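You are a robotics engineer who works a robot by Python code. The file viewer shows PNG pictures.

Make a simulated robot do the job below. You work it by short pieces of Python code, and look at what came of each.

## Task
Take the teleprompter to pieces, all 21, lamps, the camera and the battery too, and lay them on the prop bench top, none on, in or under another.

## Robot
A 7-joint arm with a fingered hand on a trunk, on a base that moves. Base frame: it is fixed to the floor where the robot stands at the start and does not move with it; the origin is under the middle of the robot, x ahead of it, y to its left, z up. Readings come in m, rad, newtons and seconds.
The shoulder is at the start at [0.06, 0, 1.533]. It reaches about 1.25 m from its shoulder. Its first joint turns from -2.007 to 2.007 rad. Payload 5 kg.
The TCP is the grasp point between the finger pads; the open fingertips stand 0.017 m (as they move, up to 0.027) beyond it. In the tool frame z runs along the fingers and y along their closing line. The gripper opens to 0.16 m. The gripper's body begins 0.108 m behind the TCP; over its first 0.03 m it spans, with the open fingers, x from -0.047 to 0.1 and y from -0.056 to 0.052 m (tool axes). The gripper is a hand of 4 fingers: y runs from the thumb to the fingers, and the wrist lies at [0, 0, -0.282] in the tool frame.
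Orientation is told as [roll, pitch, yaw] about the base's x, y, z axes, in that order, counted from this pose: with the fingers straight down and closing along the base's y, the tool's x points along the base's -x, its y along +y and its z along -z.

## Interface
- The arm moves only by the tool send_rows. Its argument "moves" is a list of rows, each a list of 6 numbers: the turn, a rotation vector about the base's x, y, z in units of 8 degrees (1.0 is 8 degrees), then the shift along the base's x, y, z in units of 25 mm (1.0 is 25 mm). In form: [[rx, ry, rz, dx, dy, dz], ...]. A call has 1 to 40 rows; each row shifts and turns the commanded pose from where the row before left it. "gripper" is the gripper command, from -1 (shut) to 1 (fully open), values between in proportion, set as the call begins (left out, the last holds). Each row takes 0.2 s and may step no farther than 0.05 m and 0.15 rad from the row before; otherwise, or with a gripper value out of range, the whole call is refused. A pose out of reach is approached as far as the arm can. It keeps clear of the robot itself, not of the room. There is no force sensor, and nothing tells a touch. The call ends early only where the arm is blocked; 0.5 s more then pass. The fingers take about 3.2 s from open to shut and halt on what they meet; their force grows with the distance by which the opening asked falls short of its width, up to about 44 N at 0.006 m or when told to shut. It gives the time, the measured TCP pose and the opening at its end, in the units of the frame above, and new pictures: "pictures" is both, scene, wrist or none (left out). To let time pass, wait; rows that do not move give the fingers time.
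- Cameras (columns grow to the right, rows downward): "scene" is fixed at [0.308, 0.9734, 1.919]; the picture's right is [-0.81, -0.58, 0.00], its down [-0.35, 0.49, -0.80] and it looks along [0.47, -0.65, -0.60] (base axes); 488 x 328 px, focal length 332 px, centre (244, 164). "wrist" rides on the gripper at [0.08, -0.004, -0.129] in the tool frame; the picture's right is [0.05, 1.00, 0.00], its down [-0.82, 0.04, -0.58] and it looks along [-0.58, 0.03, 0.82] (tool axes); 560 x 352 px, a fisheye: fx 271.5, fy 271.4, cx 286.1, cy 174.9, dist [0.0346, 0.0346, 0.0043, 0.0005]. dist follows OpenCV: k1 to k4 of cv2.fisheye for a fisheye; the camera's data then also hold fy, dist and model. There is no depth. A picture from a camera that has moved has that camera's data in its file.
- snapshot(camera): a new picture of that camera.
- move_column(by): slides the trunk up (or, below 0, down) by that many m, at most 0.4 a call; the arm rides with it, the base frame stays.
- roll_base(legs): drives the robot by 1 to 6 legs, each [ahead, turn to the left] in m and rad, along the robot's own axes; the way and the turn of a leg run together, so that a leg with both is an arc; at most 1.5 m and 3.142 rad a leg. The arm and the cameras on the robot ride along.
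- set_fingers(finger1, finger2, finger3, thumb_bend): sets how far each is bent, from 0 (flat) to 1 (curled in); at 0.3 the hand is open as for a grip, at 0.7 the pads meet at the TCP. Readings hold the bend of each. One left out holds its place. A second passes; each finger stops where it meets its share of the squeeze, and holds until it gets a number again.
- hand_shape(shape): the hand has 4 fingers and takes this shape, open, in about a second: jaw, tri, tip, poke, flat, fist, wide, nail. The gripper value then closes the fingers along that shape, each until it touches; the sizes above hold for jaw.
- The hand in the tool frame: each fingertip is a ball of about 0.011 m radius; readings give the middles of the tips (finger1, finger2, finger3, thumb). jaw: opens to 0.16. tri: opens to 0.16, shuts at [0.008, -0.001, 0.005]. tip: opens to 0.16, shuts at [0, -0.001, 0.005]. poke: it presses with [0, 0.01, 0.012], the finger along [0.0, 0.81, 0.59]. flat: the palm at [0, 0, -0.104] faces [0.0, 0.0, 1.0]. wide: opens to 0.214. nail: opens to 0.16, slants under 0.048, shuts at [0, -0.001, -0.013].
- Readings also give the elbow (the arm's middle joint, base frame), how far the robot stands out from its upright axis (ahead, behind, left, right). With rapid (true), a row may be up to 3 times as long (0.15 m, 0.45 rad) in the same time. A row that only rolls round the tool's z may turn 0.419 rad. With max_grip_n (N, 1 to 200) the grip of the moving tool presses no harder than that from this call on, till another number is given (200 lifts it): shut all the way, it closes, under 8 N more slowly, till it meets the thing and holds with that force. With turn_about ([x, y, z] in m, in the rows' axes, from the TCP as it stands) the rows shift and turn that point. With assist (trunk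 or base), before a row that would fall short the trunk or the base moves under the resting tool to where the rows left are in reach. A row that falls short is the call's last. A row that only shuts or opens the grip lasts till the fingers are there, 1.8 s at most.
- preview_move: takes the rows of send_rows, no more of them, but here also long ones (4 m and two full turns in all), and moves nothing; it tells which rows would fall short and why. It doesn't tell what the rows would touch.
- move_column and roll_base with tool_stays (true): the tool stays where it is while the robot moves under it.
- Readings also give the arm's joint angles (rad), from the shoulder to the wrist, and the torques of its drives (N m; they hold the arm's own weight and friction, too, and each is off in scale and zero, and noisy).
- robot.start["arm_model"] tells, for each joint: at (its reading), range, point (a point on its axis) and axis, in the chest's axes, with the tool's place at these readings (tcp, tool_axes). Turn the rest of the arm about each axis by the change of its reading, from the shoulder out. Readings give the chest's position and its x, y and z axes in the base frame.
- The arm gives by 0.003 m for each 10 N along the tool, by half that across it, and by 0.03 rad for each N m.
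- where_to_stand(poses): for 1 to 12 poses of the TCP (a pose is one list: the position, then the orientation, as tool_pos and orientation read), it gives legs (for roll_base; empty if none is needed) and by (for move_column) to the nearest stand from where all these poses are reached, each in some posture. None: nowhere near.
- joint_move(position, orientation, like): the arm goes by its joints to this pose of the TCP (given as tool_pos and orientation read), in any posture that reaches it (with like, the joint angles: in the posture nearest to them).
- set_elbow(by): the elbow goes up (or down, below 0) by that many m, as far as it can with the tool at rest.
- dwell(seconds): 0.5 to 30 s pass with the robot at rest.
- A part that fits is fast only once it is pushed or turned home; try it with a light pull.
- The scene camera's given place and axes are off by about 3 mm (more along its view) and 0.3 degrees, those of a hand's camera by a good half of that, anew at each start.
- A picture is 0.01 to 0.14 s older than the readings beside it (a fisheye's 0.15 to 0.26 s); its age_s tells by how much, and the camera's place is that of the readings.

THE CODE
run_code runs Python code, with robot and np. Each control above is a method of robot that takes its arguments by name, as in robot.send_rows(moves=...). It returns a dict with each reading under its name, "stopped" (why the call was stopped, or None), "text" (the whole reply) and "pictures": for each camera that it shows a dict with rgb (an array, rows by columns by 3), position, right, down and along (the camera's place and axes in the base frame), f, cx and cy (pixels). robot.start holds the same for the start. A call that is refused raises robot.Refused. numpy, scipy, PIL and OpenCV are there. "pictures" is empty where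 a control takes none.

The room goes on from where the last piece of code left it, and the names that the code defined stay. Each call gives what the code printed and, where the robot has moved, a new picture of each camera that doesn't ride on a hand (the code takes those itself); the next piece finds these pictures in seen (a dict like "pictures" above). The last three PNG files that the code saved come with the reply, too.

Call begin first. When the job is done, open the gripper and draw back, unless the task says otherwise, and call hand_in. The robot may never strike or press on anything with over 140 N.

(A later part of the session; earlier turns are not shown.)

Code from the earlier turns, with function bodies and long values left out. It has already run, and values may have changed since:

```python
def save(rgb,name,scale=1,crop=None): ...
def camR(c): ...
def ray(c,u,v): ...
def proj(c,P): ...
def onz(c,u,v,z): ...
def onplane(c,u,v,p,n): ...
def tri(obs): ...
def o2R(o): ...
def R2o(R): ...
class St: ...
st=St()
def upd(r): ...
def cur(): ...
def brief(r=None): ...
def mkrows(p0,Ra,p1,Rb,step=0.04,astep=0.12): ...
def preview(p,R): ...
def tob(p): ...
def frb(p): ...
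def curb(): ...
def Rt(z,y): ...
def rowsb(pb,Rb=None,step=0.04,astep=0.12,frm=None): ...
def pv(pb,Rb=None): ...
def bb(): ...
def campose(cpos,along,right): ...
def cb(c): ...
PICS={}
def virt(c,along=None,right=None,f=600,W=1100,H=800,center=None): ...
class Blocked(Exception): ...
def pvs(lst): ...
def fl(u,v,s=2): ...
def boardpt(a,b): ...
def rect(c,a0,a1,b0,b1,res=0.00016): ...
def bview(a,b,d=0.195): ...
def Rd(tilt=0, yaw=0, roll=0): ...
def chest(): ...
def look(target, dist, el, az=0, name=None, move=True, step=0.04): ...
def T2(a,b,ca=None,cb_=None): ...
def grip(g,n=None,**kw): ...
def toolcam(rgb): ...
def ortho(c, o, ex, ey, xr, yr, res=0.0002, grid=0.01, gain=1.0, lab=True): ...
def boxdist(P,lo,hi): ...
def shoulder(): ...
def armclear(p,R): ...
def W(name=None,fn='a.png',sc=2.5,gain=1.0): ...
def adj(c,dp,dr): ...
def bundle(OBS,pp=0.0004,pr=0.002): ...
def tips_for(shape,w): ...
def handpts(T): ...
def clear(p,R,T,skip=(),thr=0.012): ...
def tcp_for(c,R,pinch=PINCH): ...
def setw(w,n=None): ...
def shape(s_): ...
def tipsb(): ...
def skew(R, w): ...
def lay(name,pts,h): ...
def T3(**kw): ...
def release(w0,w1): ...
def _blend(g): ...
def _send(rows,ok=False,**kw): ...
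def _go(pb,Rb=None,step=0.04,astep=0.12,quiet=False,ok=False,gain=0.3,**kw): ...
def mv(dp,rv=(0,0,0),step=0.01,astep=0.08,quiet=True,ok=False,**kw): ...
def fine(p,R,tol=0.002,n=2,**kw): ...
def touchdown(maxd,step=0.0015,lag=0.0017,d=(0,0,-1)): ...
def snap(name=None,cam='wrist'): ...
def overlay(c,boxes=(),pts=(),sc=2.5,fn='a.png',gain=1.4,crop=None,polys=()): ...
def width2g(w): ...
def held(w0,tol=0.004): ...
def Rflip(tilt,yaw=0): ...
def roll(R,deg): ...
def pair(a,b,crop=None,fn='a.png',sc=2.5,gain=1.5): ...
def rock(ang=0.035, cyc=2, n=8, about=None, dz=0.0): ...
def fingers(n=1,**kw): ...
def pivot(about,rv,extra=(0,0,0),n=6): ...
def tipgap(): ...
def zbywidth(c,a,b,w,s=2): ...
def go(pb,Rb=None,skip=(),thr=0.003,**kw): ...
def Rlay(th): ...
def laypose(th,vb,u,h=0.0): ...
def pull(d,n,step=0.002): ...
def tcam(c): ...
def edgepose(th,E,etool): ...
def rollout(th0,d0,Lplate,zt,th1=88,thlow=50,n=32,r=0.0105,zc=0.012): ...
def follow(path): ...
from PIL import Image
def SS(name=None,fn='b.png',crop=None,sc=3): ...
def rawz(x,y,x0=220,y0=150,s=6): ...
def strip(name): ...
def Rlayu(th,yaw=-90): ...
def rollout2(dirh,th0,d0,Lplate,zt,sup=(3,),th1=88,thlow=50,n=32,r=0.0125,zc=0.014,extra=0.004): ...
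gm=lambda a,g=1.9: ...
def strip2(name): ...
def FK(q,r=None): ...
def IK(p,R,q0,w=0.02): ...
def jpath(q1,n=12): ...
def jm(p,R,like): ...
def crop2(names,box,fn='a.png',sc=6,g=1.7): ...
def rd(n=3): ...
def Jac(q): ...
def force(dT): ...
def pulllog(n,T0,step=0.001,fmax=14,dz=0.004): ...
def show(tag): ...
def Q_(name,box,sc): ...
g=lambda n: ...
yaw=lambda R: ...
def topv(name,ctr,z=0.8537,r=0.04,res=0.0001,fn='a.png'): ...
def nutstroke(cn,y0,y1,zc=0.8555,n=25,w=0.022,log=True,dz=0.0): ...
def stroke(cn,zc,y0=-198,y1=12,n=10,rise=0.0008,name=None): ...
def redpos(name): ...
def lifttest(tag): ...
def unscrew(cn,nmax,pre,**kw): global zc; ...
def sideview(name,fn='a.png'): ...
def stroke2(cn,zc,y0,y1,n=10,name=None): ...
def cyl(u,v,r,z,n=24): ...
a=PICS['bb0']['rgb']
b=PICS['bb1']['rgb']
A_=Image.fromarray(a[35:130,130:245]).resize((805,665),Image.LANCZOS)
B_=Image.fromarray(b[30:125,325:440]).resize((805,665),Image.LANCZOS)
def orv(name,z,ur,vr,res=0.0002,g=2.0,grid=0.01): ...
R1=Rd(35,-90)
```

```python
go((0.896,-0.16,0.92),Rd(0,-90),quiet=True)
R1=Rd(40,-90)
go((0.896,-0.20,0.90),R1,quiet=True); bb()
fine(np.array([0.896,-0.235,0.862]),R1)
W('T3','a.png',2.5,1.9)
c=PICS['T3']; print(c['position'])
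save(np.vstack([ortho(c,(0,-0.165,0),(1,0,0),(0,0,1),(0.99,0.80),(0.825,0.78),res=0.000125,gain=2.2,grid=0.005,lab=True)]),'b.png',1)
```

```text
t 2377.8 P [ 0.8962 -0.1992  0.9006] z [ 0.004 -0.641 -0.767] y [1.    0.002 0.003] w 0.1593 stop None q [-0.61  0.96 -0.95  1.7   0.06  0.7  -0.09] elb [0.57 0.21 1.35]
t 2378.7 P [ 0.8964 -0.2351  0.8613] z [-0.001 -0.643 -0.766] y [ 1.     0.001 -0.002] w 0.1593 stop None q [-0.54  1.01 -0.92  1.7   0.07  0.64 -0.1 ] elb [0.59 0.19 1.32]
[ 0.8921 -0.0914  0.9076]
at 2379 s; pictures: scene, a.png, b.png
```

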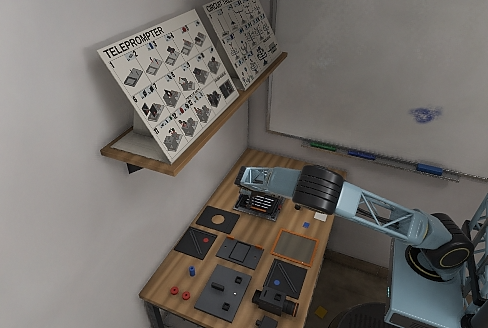

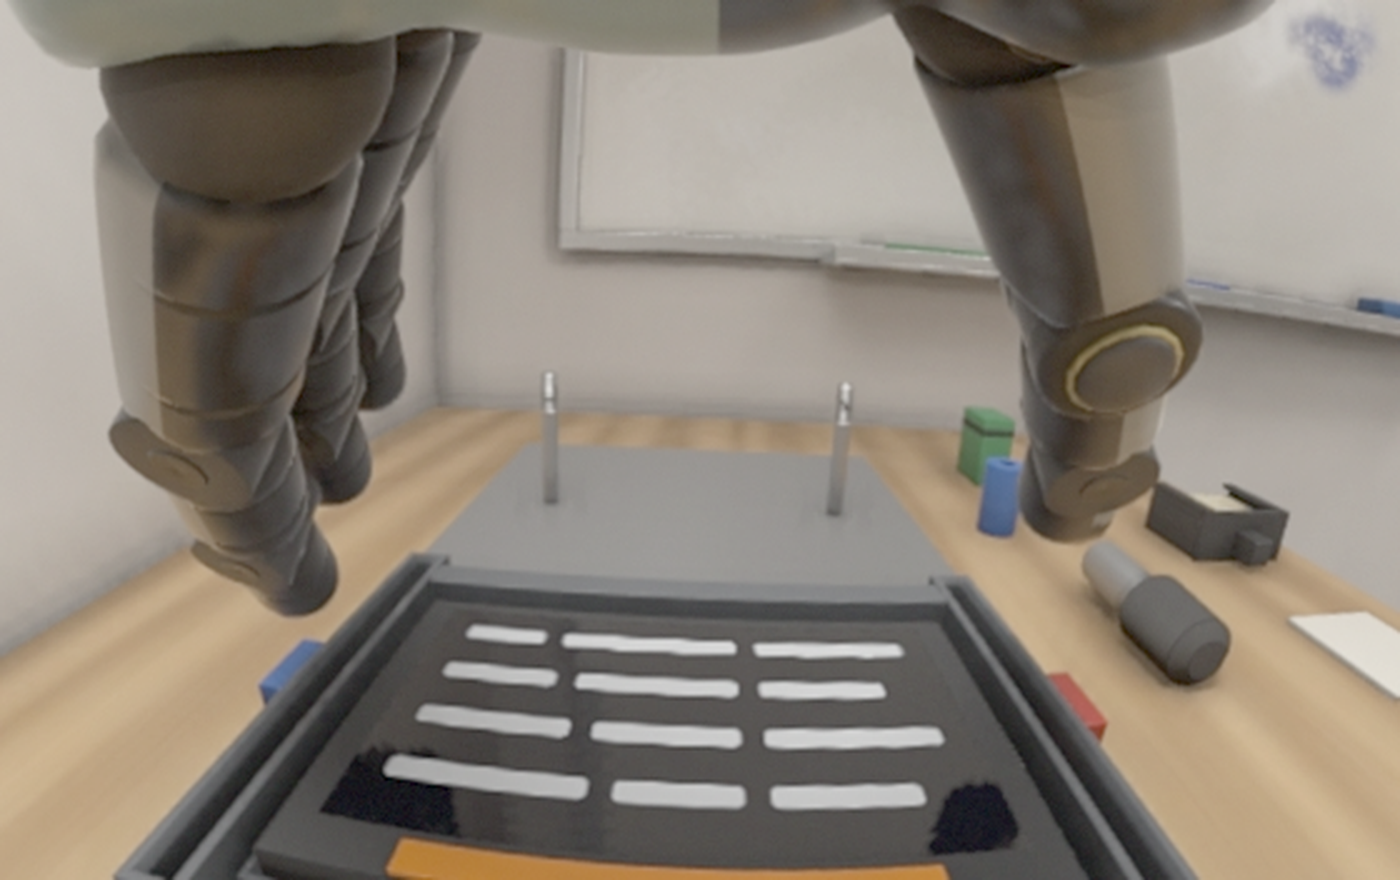

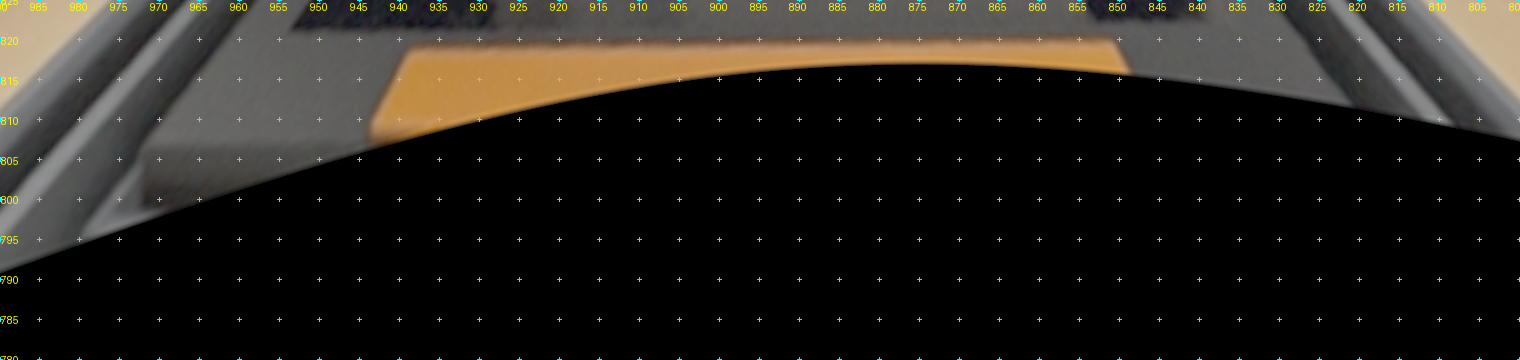

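```python
fine(np.array([0.896,-0.17,0.855]),R1)
fine(np.array([0.896,-0.115,0.832]),R1)
W('T4','a.png',2.5,1.9)
c=PICS['T4']; print(c['position'])
save(np.vstack([ortho(c,(0,-0.165,0),(1,0,0),(0,0,1),(1.0,0.895),(0.825,0.78),res=0.00007,gain=2.2,grid=0.005,lab=True),ortho(c,(0,-0.165,0),(1,0,0),(0,0,1),(0.895,0.79),(0.825,0.78),res=0.00007,gain=2.2,grid=0.005,lab=True)]),'b.png',1)
```

```text
t 2380.4 P [ 0.8963 -0.1708  0.8547] z [-0.002 -0.643 -0.765] y [ 1.    -0.001 -0.002] w 0.1593 stop None q [-0.6   0.99 -0.85  1.7  -0.04  0.68  0.06] elb [0.57 0.21 1.33]
t 2381.4 P [ 0.8954 -0.114   0.8319] z [-0.001 -0.643 -0.765] y [ 1.     0.001 -0.002] w 0.1593 stop None q [-0.62  0.98 -0.75  1.69 -0.13  0.72  0.22] elb [0.56 0.22 1.33]
[0.8916 0.03   0.877 ]
at 2382 s; pictures: scene, a.png, b.png
```

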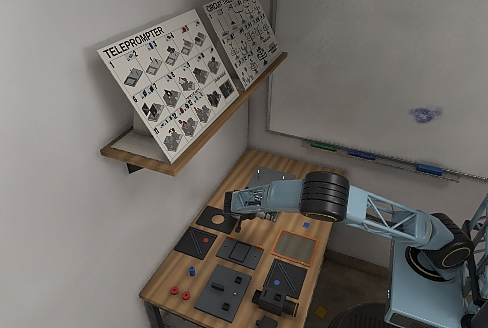

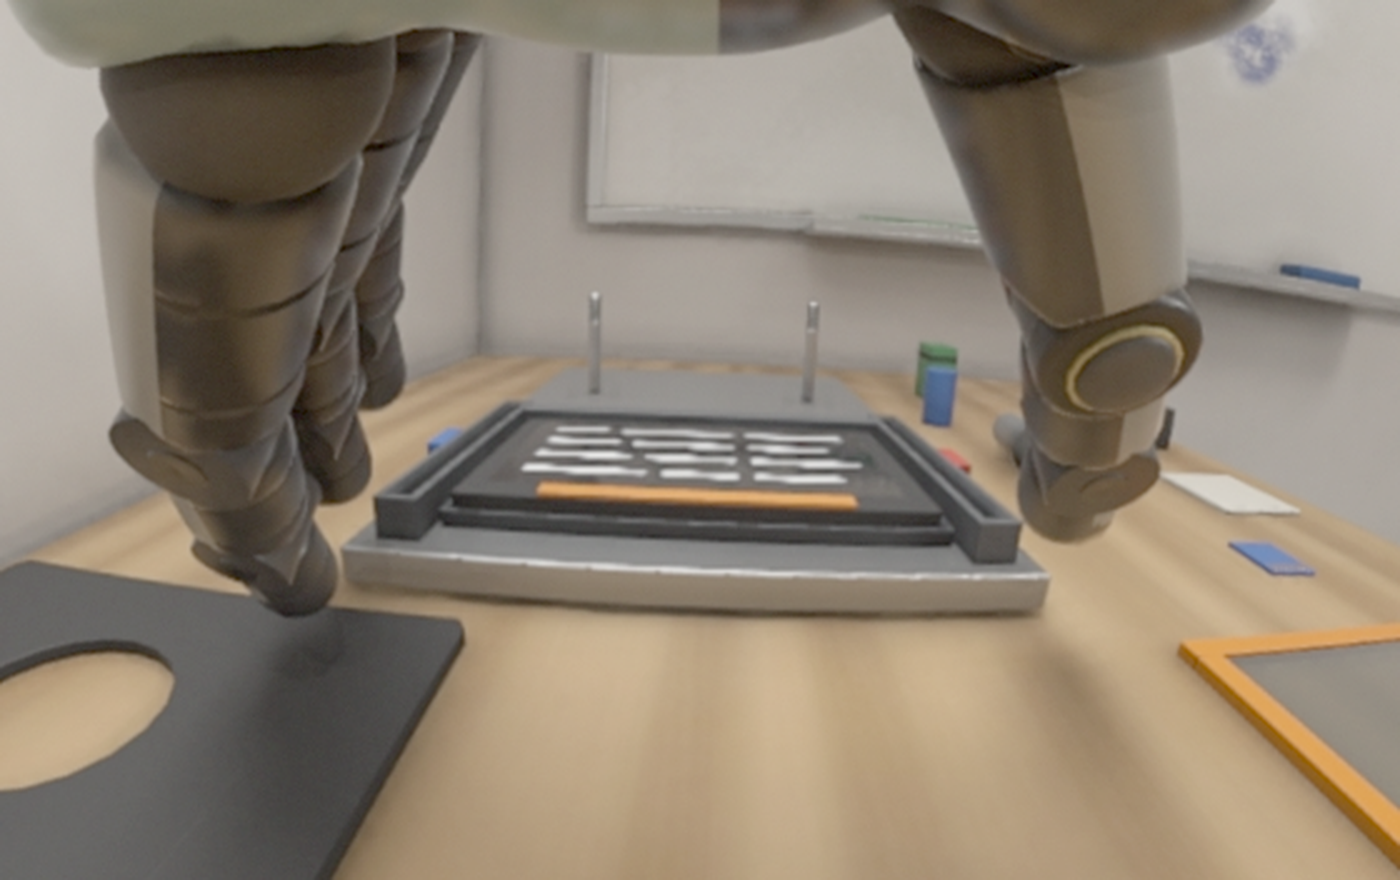

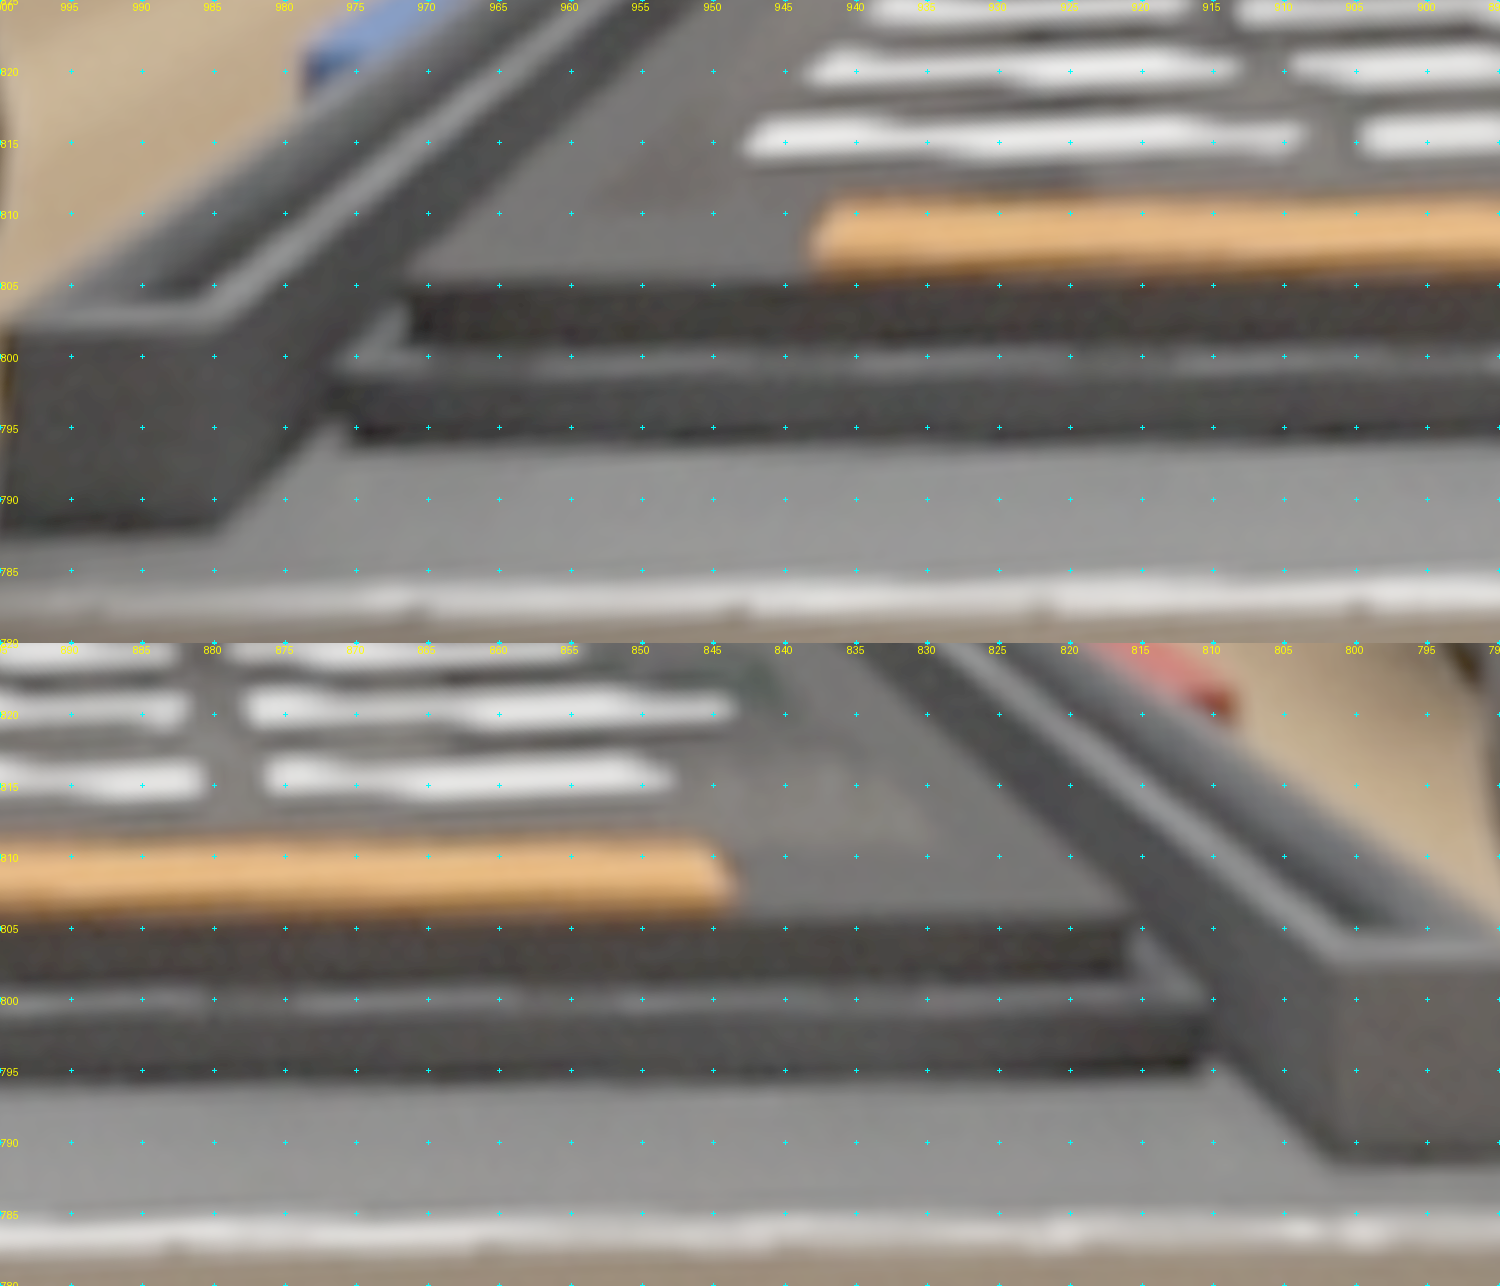

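```python
go((0.896,-0.12,0.92),R1,quiet=True)
go((0.896,-0.15,0.93),Rd(0,-90),quiet=True)
go((0.896,-0.17,0.92),Rd(0,0),quiet=True)
shape('nail'); print(setw(0.018,5)); print(np.round(st.r['fingertips'],4).tolist())
PNT=np.array([0,-0.001,-0.004]); RN=Rd(0,0,-8)
tp=tcp_for((0.895,-0.1695,0.804),RN,PNT); print(tp)
fine(tp+[0,0,0.012],RN,skip=('rails',),tol=0.001,step=0.02)
print(tipsb().round(4))
c=snap('G1')
bar=[np.array(p) for p in [(.845,-.1655,.808),(.946,-.1645,.808),(.946,-.1735,.808),(.845,-.1745,.808)]]
overlay(c,polys=[bar],pts=[tipsb()[1],tipsb()[3]],sc=5,crop=(400,250,1000,800),fn='a.png',gain=1.9)
```

```text
0.0181
[[0.0297, 0.125, -0.015], [0.0003, 0.0195, -0.0118], [-0.029, 0.1251, -0.0149], [0.0003, -0.0217, -0.0135]]
[ 0.895  -0.1691  0.7999]
t 2394.6 P [ 0.8947 -0.1692  0.8124] z [ 0.    -0.136 -0.991] y [ 0.007  0.991 -0.136] w 0.0182 stop None q [ 0.14  0.76 -0.06  1.67 -0.14  0.69 -1.63] elb [ 0.57 -0.06  1.41]
[[ 0.8659 -0.0432  0.8103]
 [ 0.8949 -0.1485  0.8217]
 [ 0.9246 -0.0435  0.8102]
 [ 0.8942 -0.1889  0.8287]]
at 2395 s; pictures: scene, a.png
```

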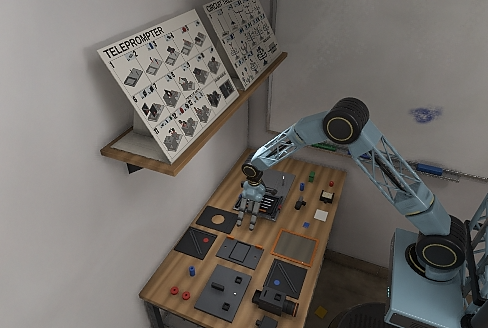

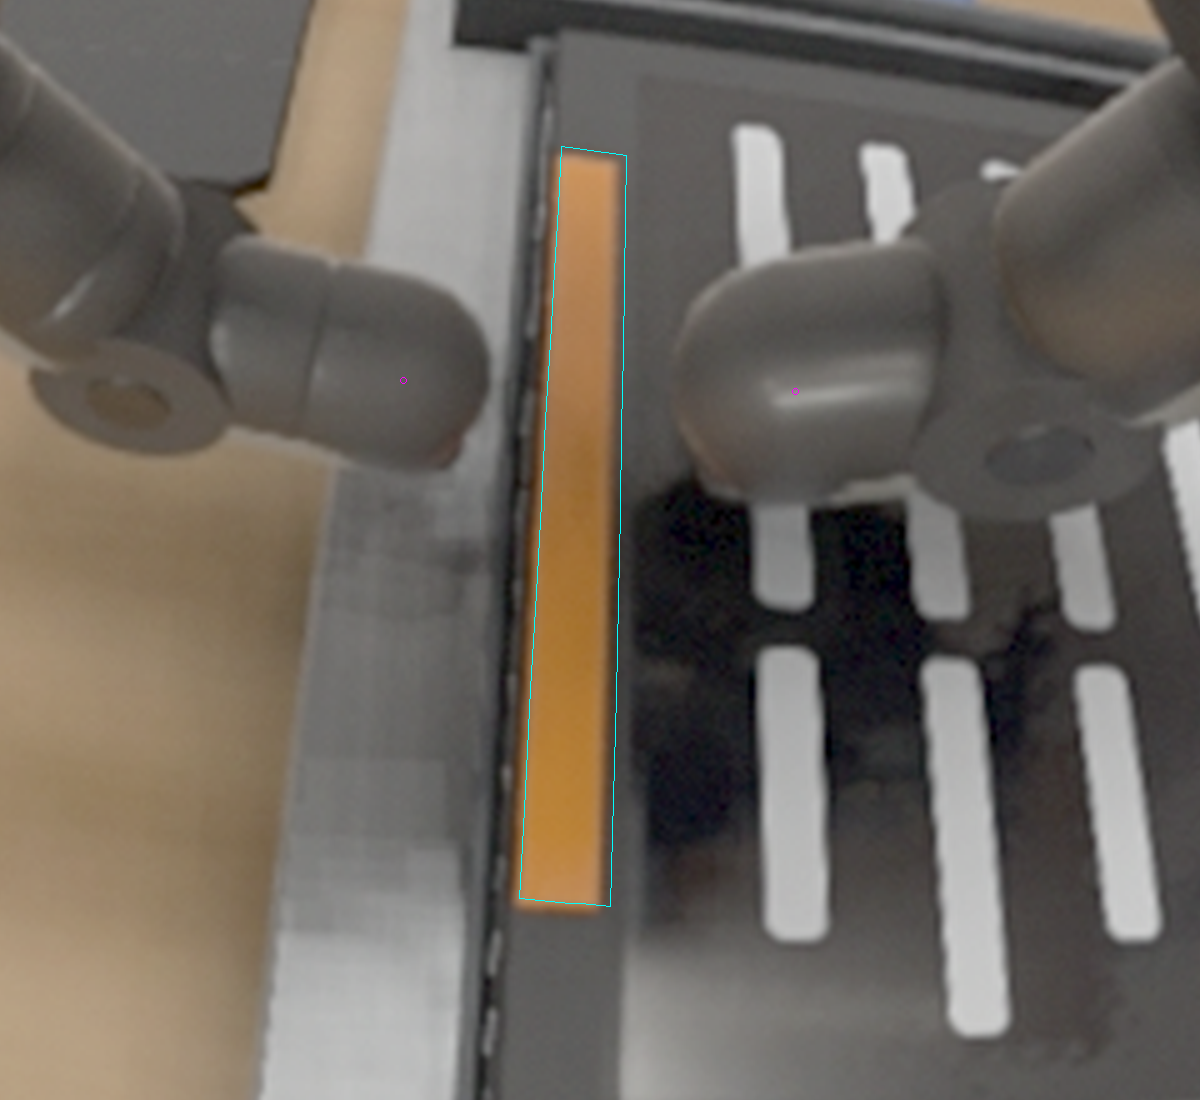

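```python
RN=Rd(0,0.6,-3)
tp=tcp_for((0.895,-0.1688,0.805),RN,PNT); print(tp)
fine(tp+[0,0,0.005],RN,skip=('rails',),tol=0.001,step=0.01)
P0,T0=rd(3)
for i in range(10):
    mv((0,0,-0.001)); P=show('dn')
    if P[2]-st.cmd[0][2]>0.0018 and i>2: break
print(tipsb().round(4))
c=snap('G2')
overlay(c,pts=[tipsb()[1],tipsb()[3]],sc=7,crop=(500,330,900,600),fn='a.png',gain=1.9)
```

```text
[ 0.895 -0.168  0.801]
t 2396.4 P [ 0.8943 -0.1687  0.8061] z [ 0.002 -0.05  -0.999] y [-0.011  0.999 -0.05 ] w 0.0182 stop None q [ 0.22  0.77  0.01  1.66 -0.09  0.7  -1.72] elb [ 0.57 -0.09  1.41]
dn [ 0.8947 -0.1674  0.8052] -0.2 [ 0.5  0.1 -0.5] 0.041
dn [ 0.8956 -0.1681  0.8042] -0.2 [-1.   0.9  0.9] 0.041
dn [ 0.8956 -0.1681  0.8042] -1.2 [-0.6  1.1  0.5] 0.041
dn [ 0.8954 -0.1678  0.8037] -1.7 [ 3.1 -0.5 -5.9] 0.041
dn [ 0.8941 -0.1684  0.8029] -1.9 [ 1.2  1.3 -3. ] 0.0402
[[ 0.8627 -0.0432  0.811 ]
 [ 0.8939 -0.1485  0.8138]
 [ 0.9214 -0.0423  0.8111]
 [ 0.8947 -0.1885  0.8175]]
at 2402 s; pictures: scene, a.png
```

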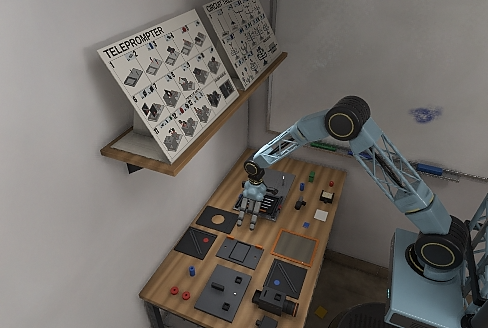

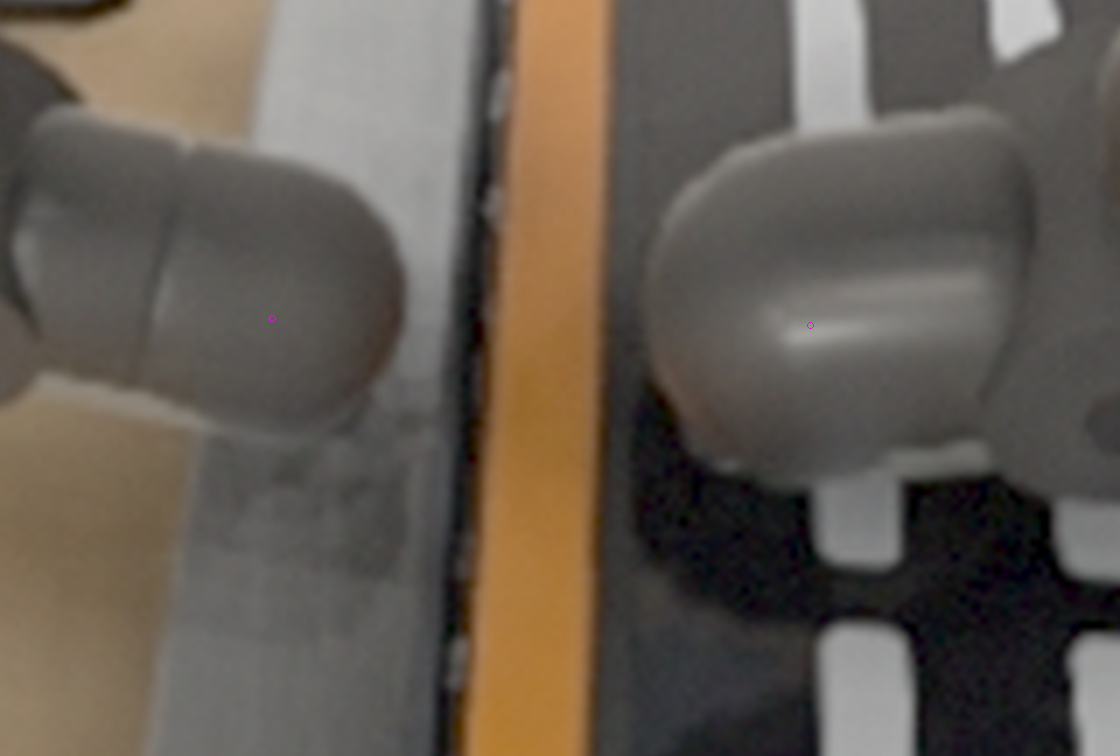

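```python
mv((0,-0.0008,0))
r=grip(-1,12); print(r['gripper_width'],np.round(r['fingertips'],4).tolist())
show('closed')
print(tipsb().round(4))
c=snap('G3')
overlay(c,pts=[tipsb()[1],tipsb()[3]],sc=7,crop=(500,330,900,600),fn='a.png',gain=1.9)
print(st.r['gripper_width'],np.round(st.r['fingertips'],4).tolist())
```

```text
0.0015 [[0.0301, 0.1123, -0.0046], [0.0003, 0.0088, -0.0111], [-0.0293, 0.1101, -0.0051], [-0.0006, -0.0143, -0.0142]]
closed [ 0.8943 -0.168   0.8031] -2.1 [ 2.3 -0.2 -5.7] 0.0231
[[ 0.8635 -0.0666  0.7952]
 [ 0.8939 -0.1587  0.8137]
 [ 0.9225 -0.0709  0.7954]
 [ 0.8951 -0.1816  0.818 ]]
0.0015 [[0.0302, 0.0975, 0.0033], [0.0003, 0.0088, -0.0111], [-0.0301, 0.094, 0.0036], [-0.0006, -0.0143, -0.0142]]
at 2406 s; pictures: scene, a.png
```

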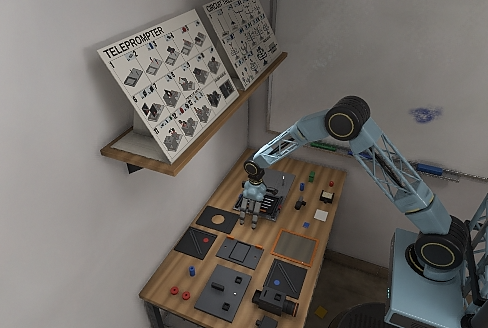

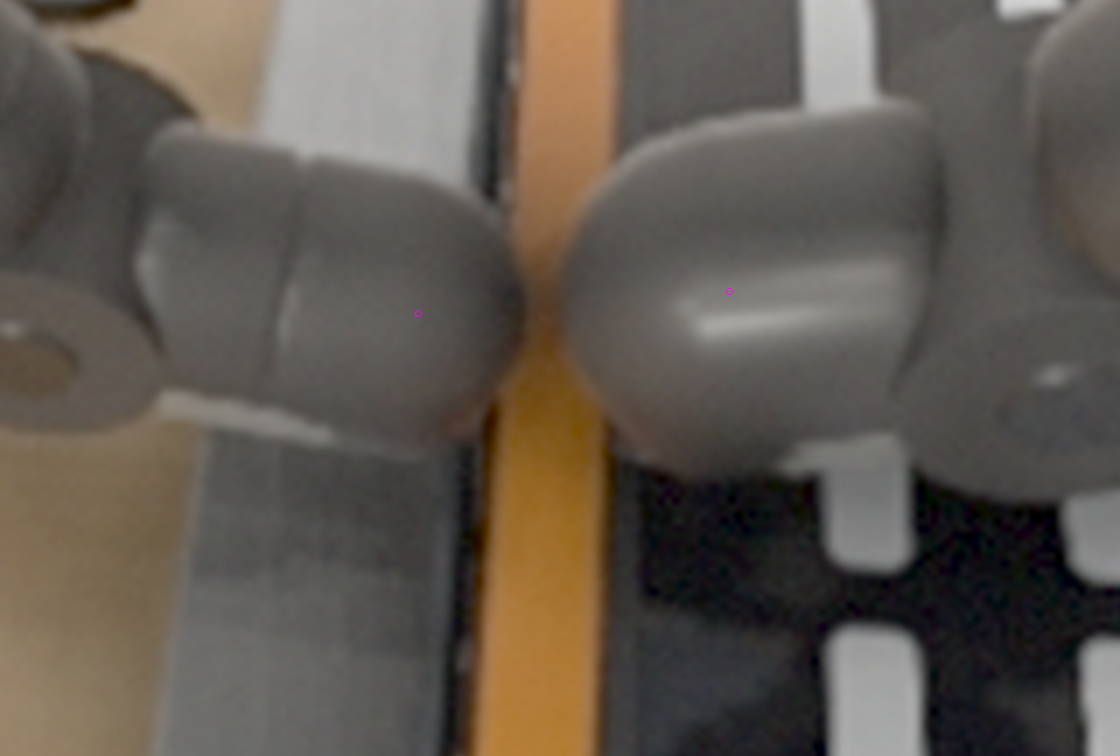

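```python
pulllog(12,T0,step=0.001,fmax=14,dz=0.007)
c=snap('G4')
overlay(c,pts=[tipsb()[1],tipsb()[3]],sc=5,crop=(400,250,1000,800),fn='a.png',gain=1.9)
SS('sG4','b.png',(225,180,295,230),14)
```

```text
[ 0.8943 -0.168   0.8031] -1.1 [ 1.2 -0.2 -4.7] 0.0231
[ 0.8944 -0.1679  0.8033] -0.3 [-0.5  0.4 -0.6] 0.024
[ 0.8954 -0.1687  0.8044] -0.4 [ 0.5 -0.6  0.8] 0.024
[ 0.8955 -0.1686  0.8049] 0.1 [ 0.9 -0.1  1. ] 0.024
[ 0.8952 -0.1688  0.806 ] -0.0 [ 2.5 -0.9  0.1] 0.024
[ 0.8953 -0.1689  0.8069] 0.1 [ 1.  -0.4  1.2] 0.024
[ 0.8956 -0.169   0.8081] -0.1 [-0.2  0.1  2.1] 0.024
[ 0.8955 -0.1682  0.8079] 1.1 [0.2 0.3 2.7] 0.024
[ 0.896  -0.1684  0.8089] 1.1 [0.8 0.1 3.3] 0.024
[ 0.895  -0.169   0.8103] 0.7 [ 2.6 -1.3 -0.7] 0.024
at 2414 s; pictures: scene, a.png, b.png
```

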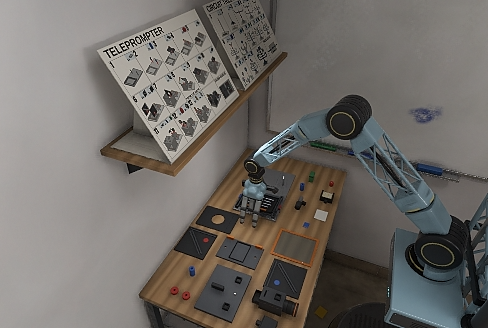

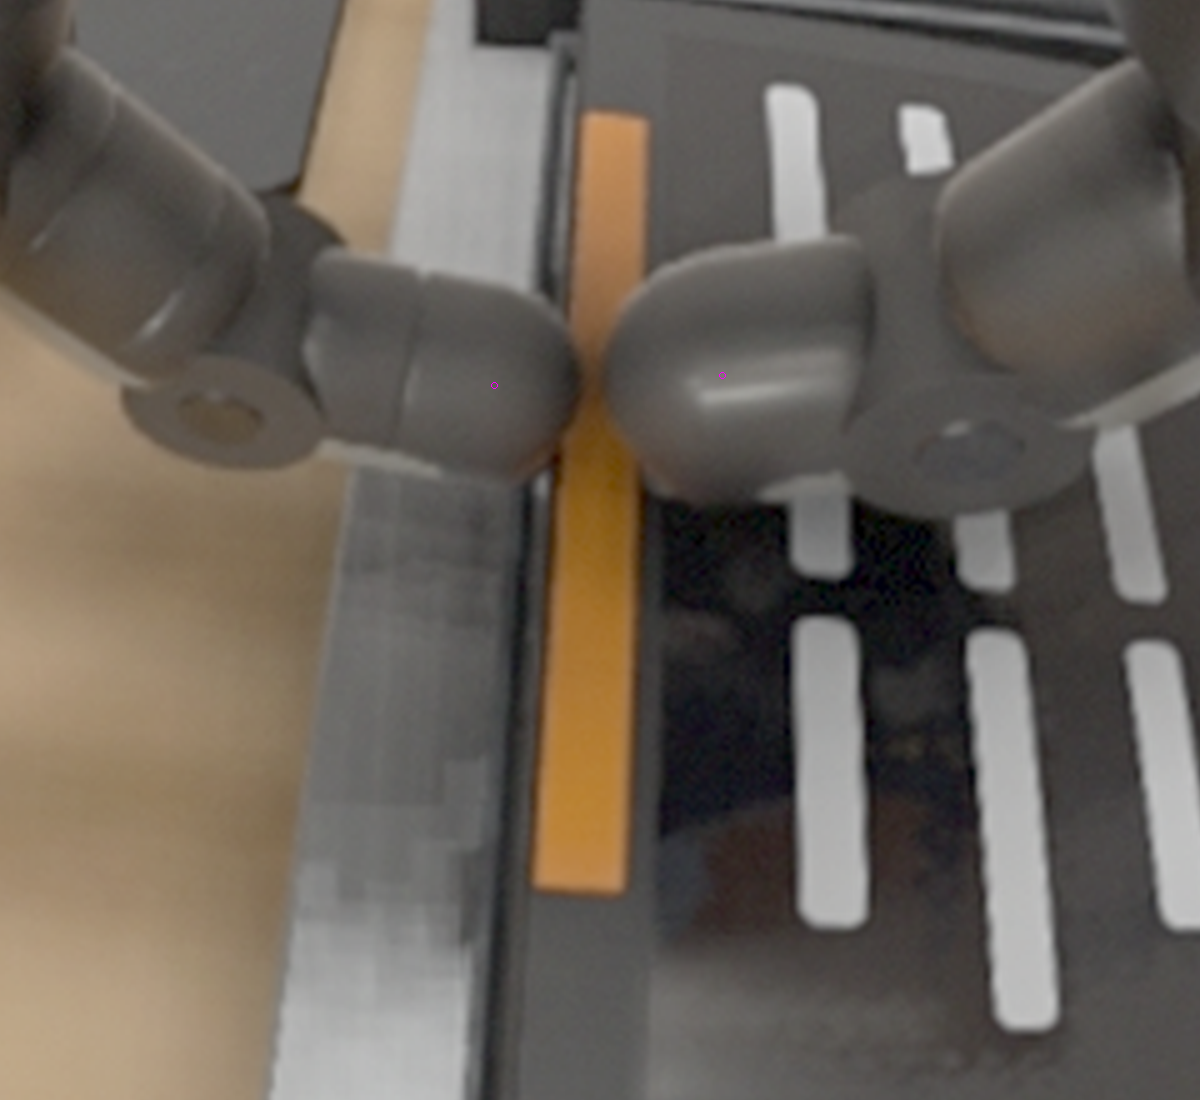

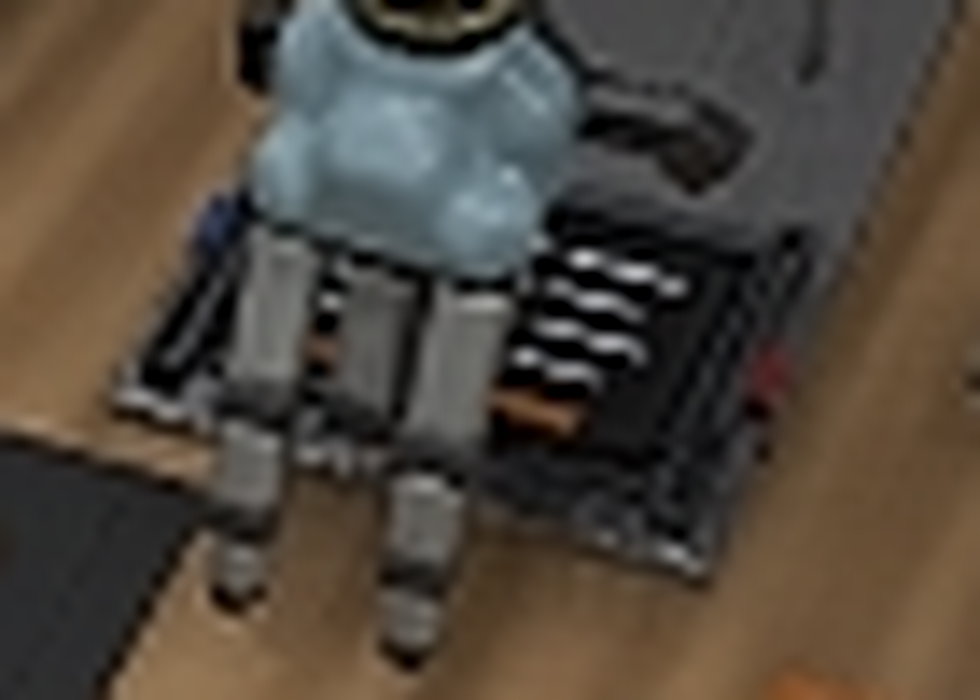

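```python
def npt():
    p,R=st.cmd; return p+R@PNT
pivot(npt(),(np.radians(3),0,0),extra=(0,0,0.0035),n=4); show('up')
for i in range(19):
    mv((0,0.002,0)); P,T=rd(1); F=force(T-T0); print(P.round(4),((st.cmd[0]-P)*1000).round(1),F,round(tipgap(),4))
    if tipgap()<0.0215 or (st.cmd[0][1]-P[1])>0.004: break
W('G5','a.png',2.5,1.8)
```

```text
up [ 0.8942 -0.1679  0.8129] 1.6 [-0.5 -0.5  1.5] 0.024
[ 0.8952 -0.167   0.8135] [-0.4  0.2  1. ] [0.5 1.5 1.1] 0.024
[ 0.8962 -0.1632  0.8142] [-1.4 -1.6  0.3] [ 1.5 -0.6  2.5] 0.024
[ 0.8958 -0.1625  0.8124] [-1.  -0.3  2.1] [0.7 0.5 2.3] 0.024
[ 0.8962 -0.1605  0.8139] [-1.4 -0.4  0.6] [1.7 0.7 0.9] 0.024
[ 0.8949 -0.1578  0.8139] [-0.1 -1.   0.6] [ 3.1  0.  -1.3] 0.024
[ 0.8965 -0.1559  0.8146] [-1.7 -0.9 -0.1] [ 2.5 -0.4  1. ] 0.024
[ 0.8948 -0.1535  0.8129] [ 0.  -1.3  1.6] [2.1 0.7 1.4] 0.024
[ 0.8958 -0.1522  0.8144] [-1.  -0.7  0.1] [1.9 1.  1. ] 0.024
[ 0.8955 -0.1506  0.8134] [-0.7 -0.2  1.1] [1.8 0.2 0.5] 0.024
[ 0.8959 -0.1474  0.815 ] [-1.2 -1.4 -0.5] [0.4 0.5 3.5] 0.024
[ 0.8965 -0.1458  0.8132] [-1.7 -1.1  1.3] [0.9 0.8 2.4] 0.024
[ 0.8963 -0.1439  0.8138] [-1.5 -0.9  0.7] [2.1 0.9 1.6] 0.024
[ 0.8949 -0.1419  0.8141] [-0.1 -0.9  0.4] [ 2.1 -0.7  2.1] 0.024
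[ 0.8968 -0.1405  0.8133] [-2.  -0.3  1.2] [2.9 1.3 1.8] 0.024
[ 0.8959 -0.1379  0.8148] [-1.1 -0.9 -0.3] [ 4.8  0.5 -0.2] 0.024
[ 0.8966 -0.1342  0.8149] [-1.8 -2.6 -0.4] [ 2.4  0.9 -0.2] 0.024
[ 0.8966 -0.1333  0.8149] [-1.8 -1.5 -0.4] [3.2 0.7 0.7] 0.024
[ 0.8962 -0.1325  0.8147] [-1.4 -0.3 -0.2] [ 4.  -0.3 -1.2] 0.024
[ 0.8956 -0.1281  0.8144] [-0.8 -2.7  0.1] [0.7 0.3 2.2] 0.024
at 2433 s; pictures: scene, a.png
```

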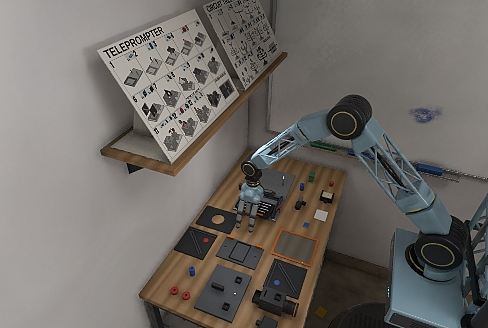

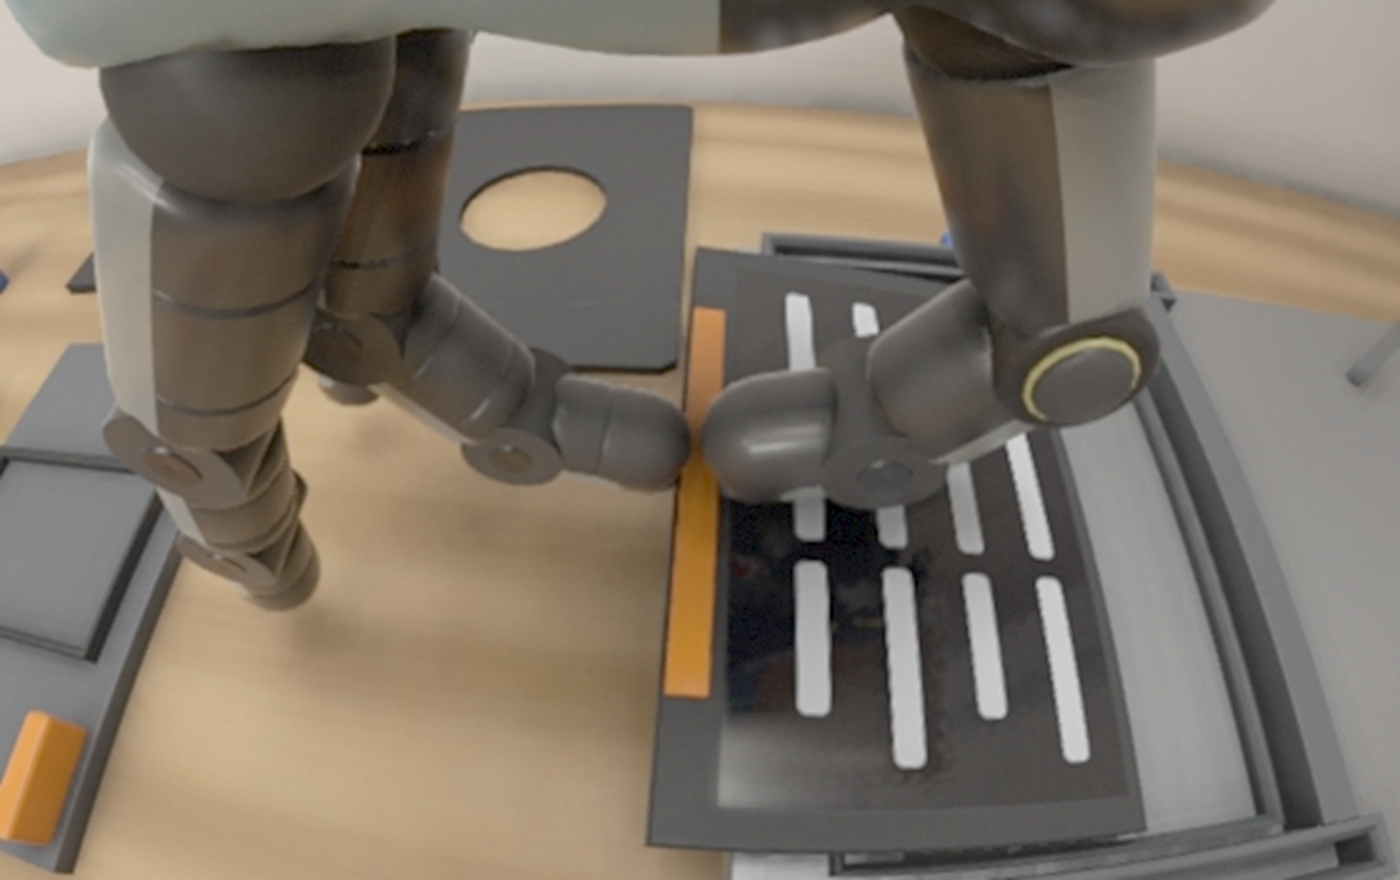

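```python
mv((0,-0.001,-0.0015)); show('dn')
release(0.002,0.02); show('open')
go(curb()[0]+[0,0,0.04],None,step=0.01,quiet=True,skip=('rails',))
go((0.86,-0.18,0.89),Rd(0,0),quiet=True)
shape('jaw'); setw(0.16)
W('G6','a.png',2.5,1.8)
save(orv('G6',0.808,(1.01,0.78),(-0.10,-0.31)),'b.png',1)
```

```text
dn [ 0.8969 -0.1305  0.8141] -1.1 [1.8 0.7 2.6] 0.024
open [ 0.8972 -0.1305  0.8144] -1.4 [ 2.8  1.4 -0.7] 0.0395
at 2441 s; pictures: scene, a.png, b.png
```

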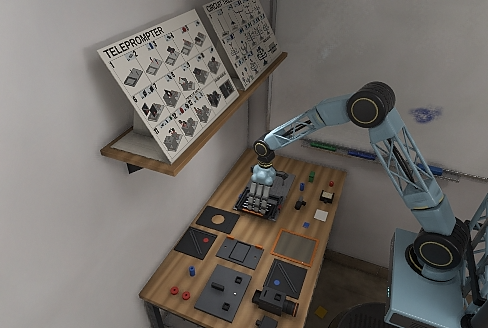

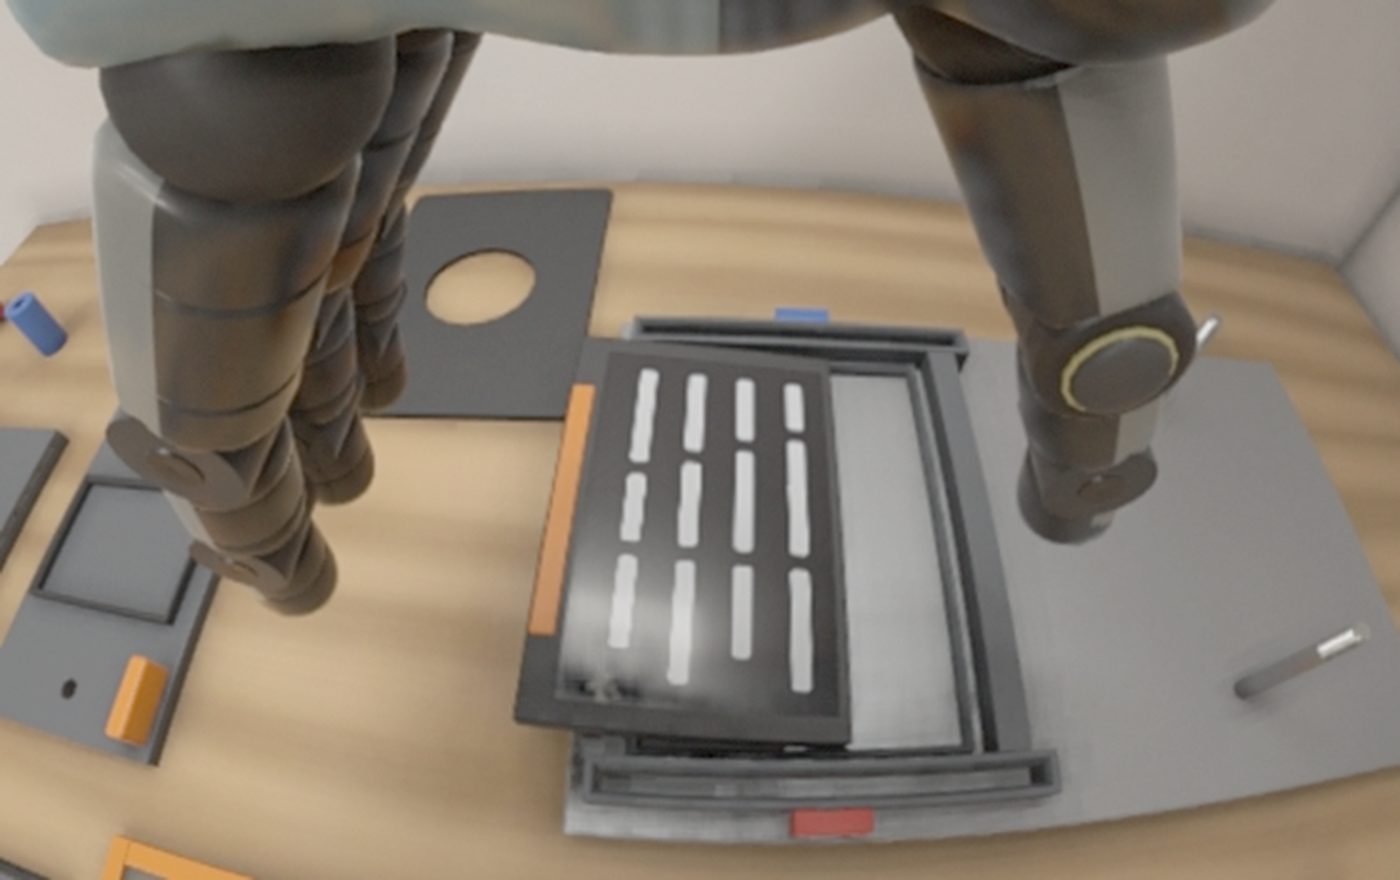

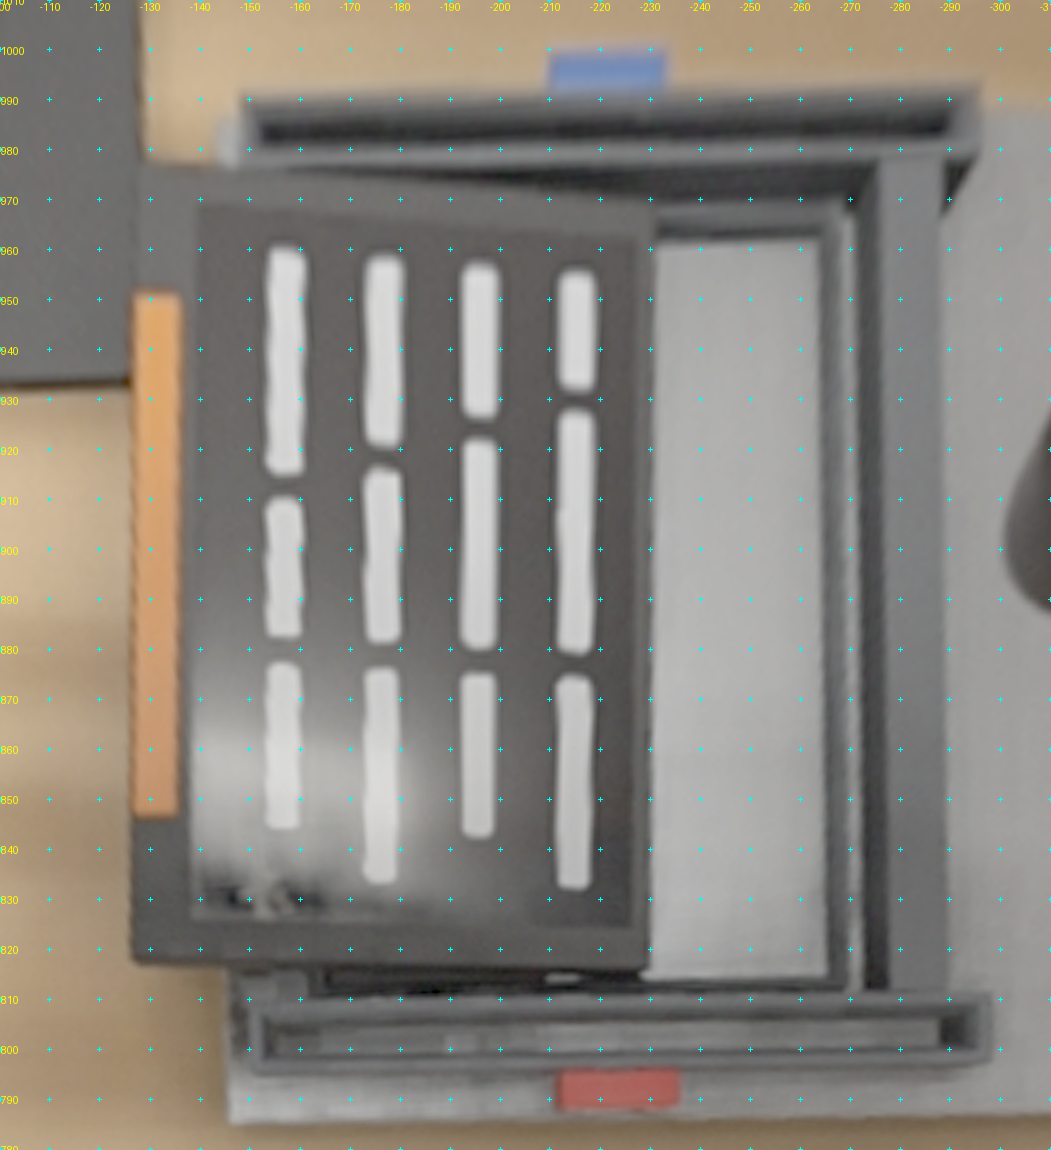

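```python
go((0.85,-0.055,0.93),Rd(0,0),quiet=True)
W('G7','a.png',2,1.6)
go((0.85,0.03,0.93),Rd(0,0),quiet=True)
W('G8',None)
save(np.hstack([orv('G7',0.785,(1.0,0.72),(0.07,-0.17),res=0.0003,g=1.6),orv('G8',0.80,(1.0,0.72),(0.10,-0.08),res=0.0003,g=1.6)]),'b.png',1)
```

```text
at 2445 s; pictures: scene, a.png, b.png
```

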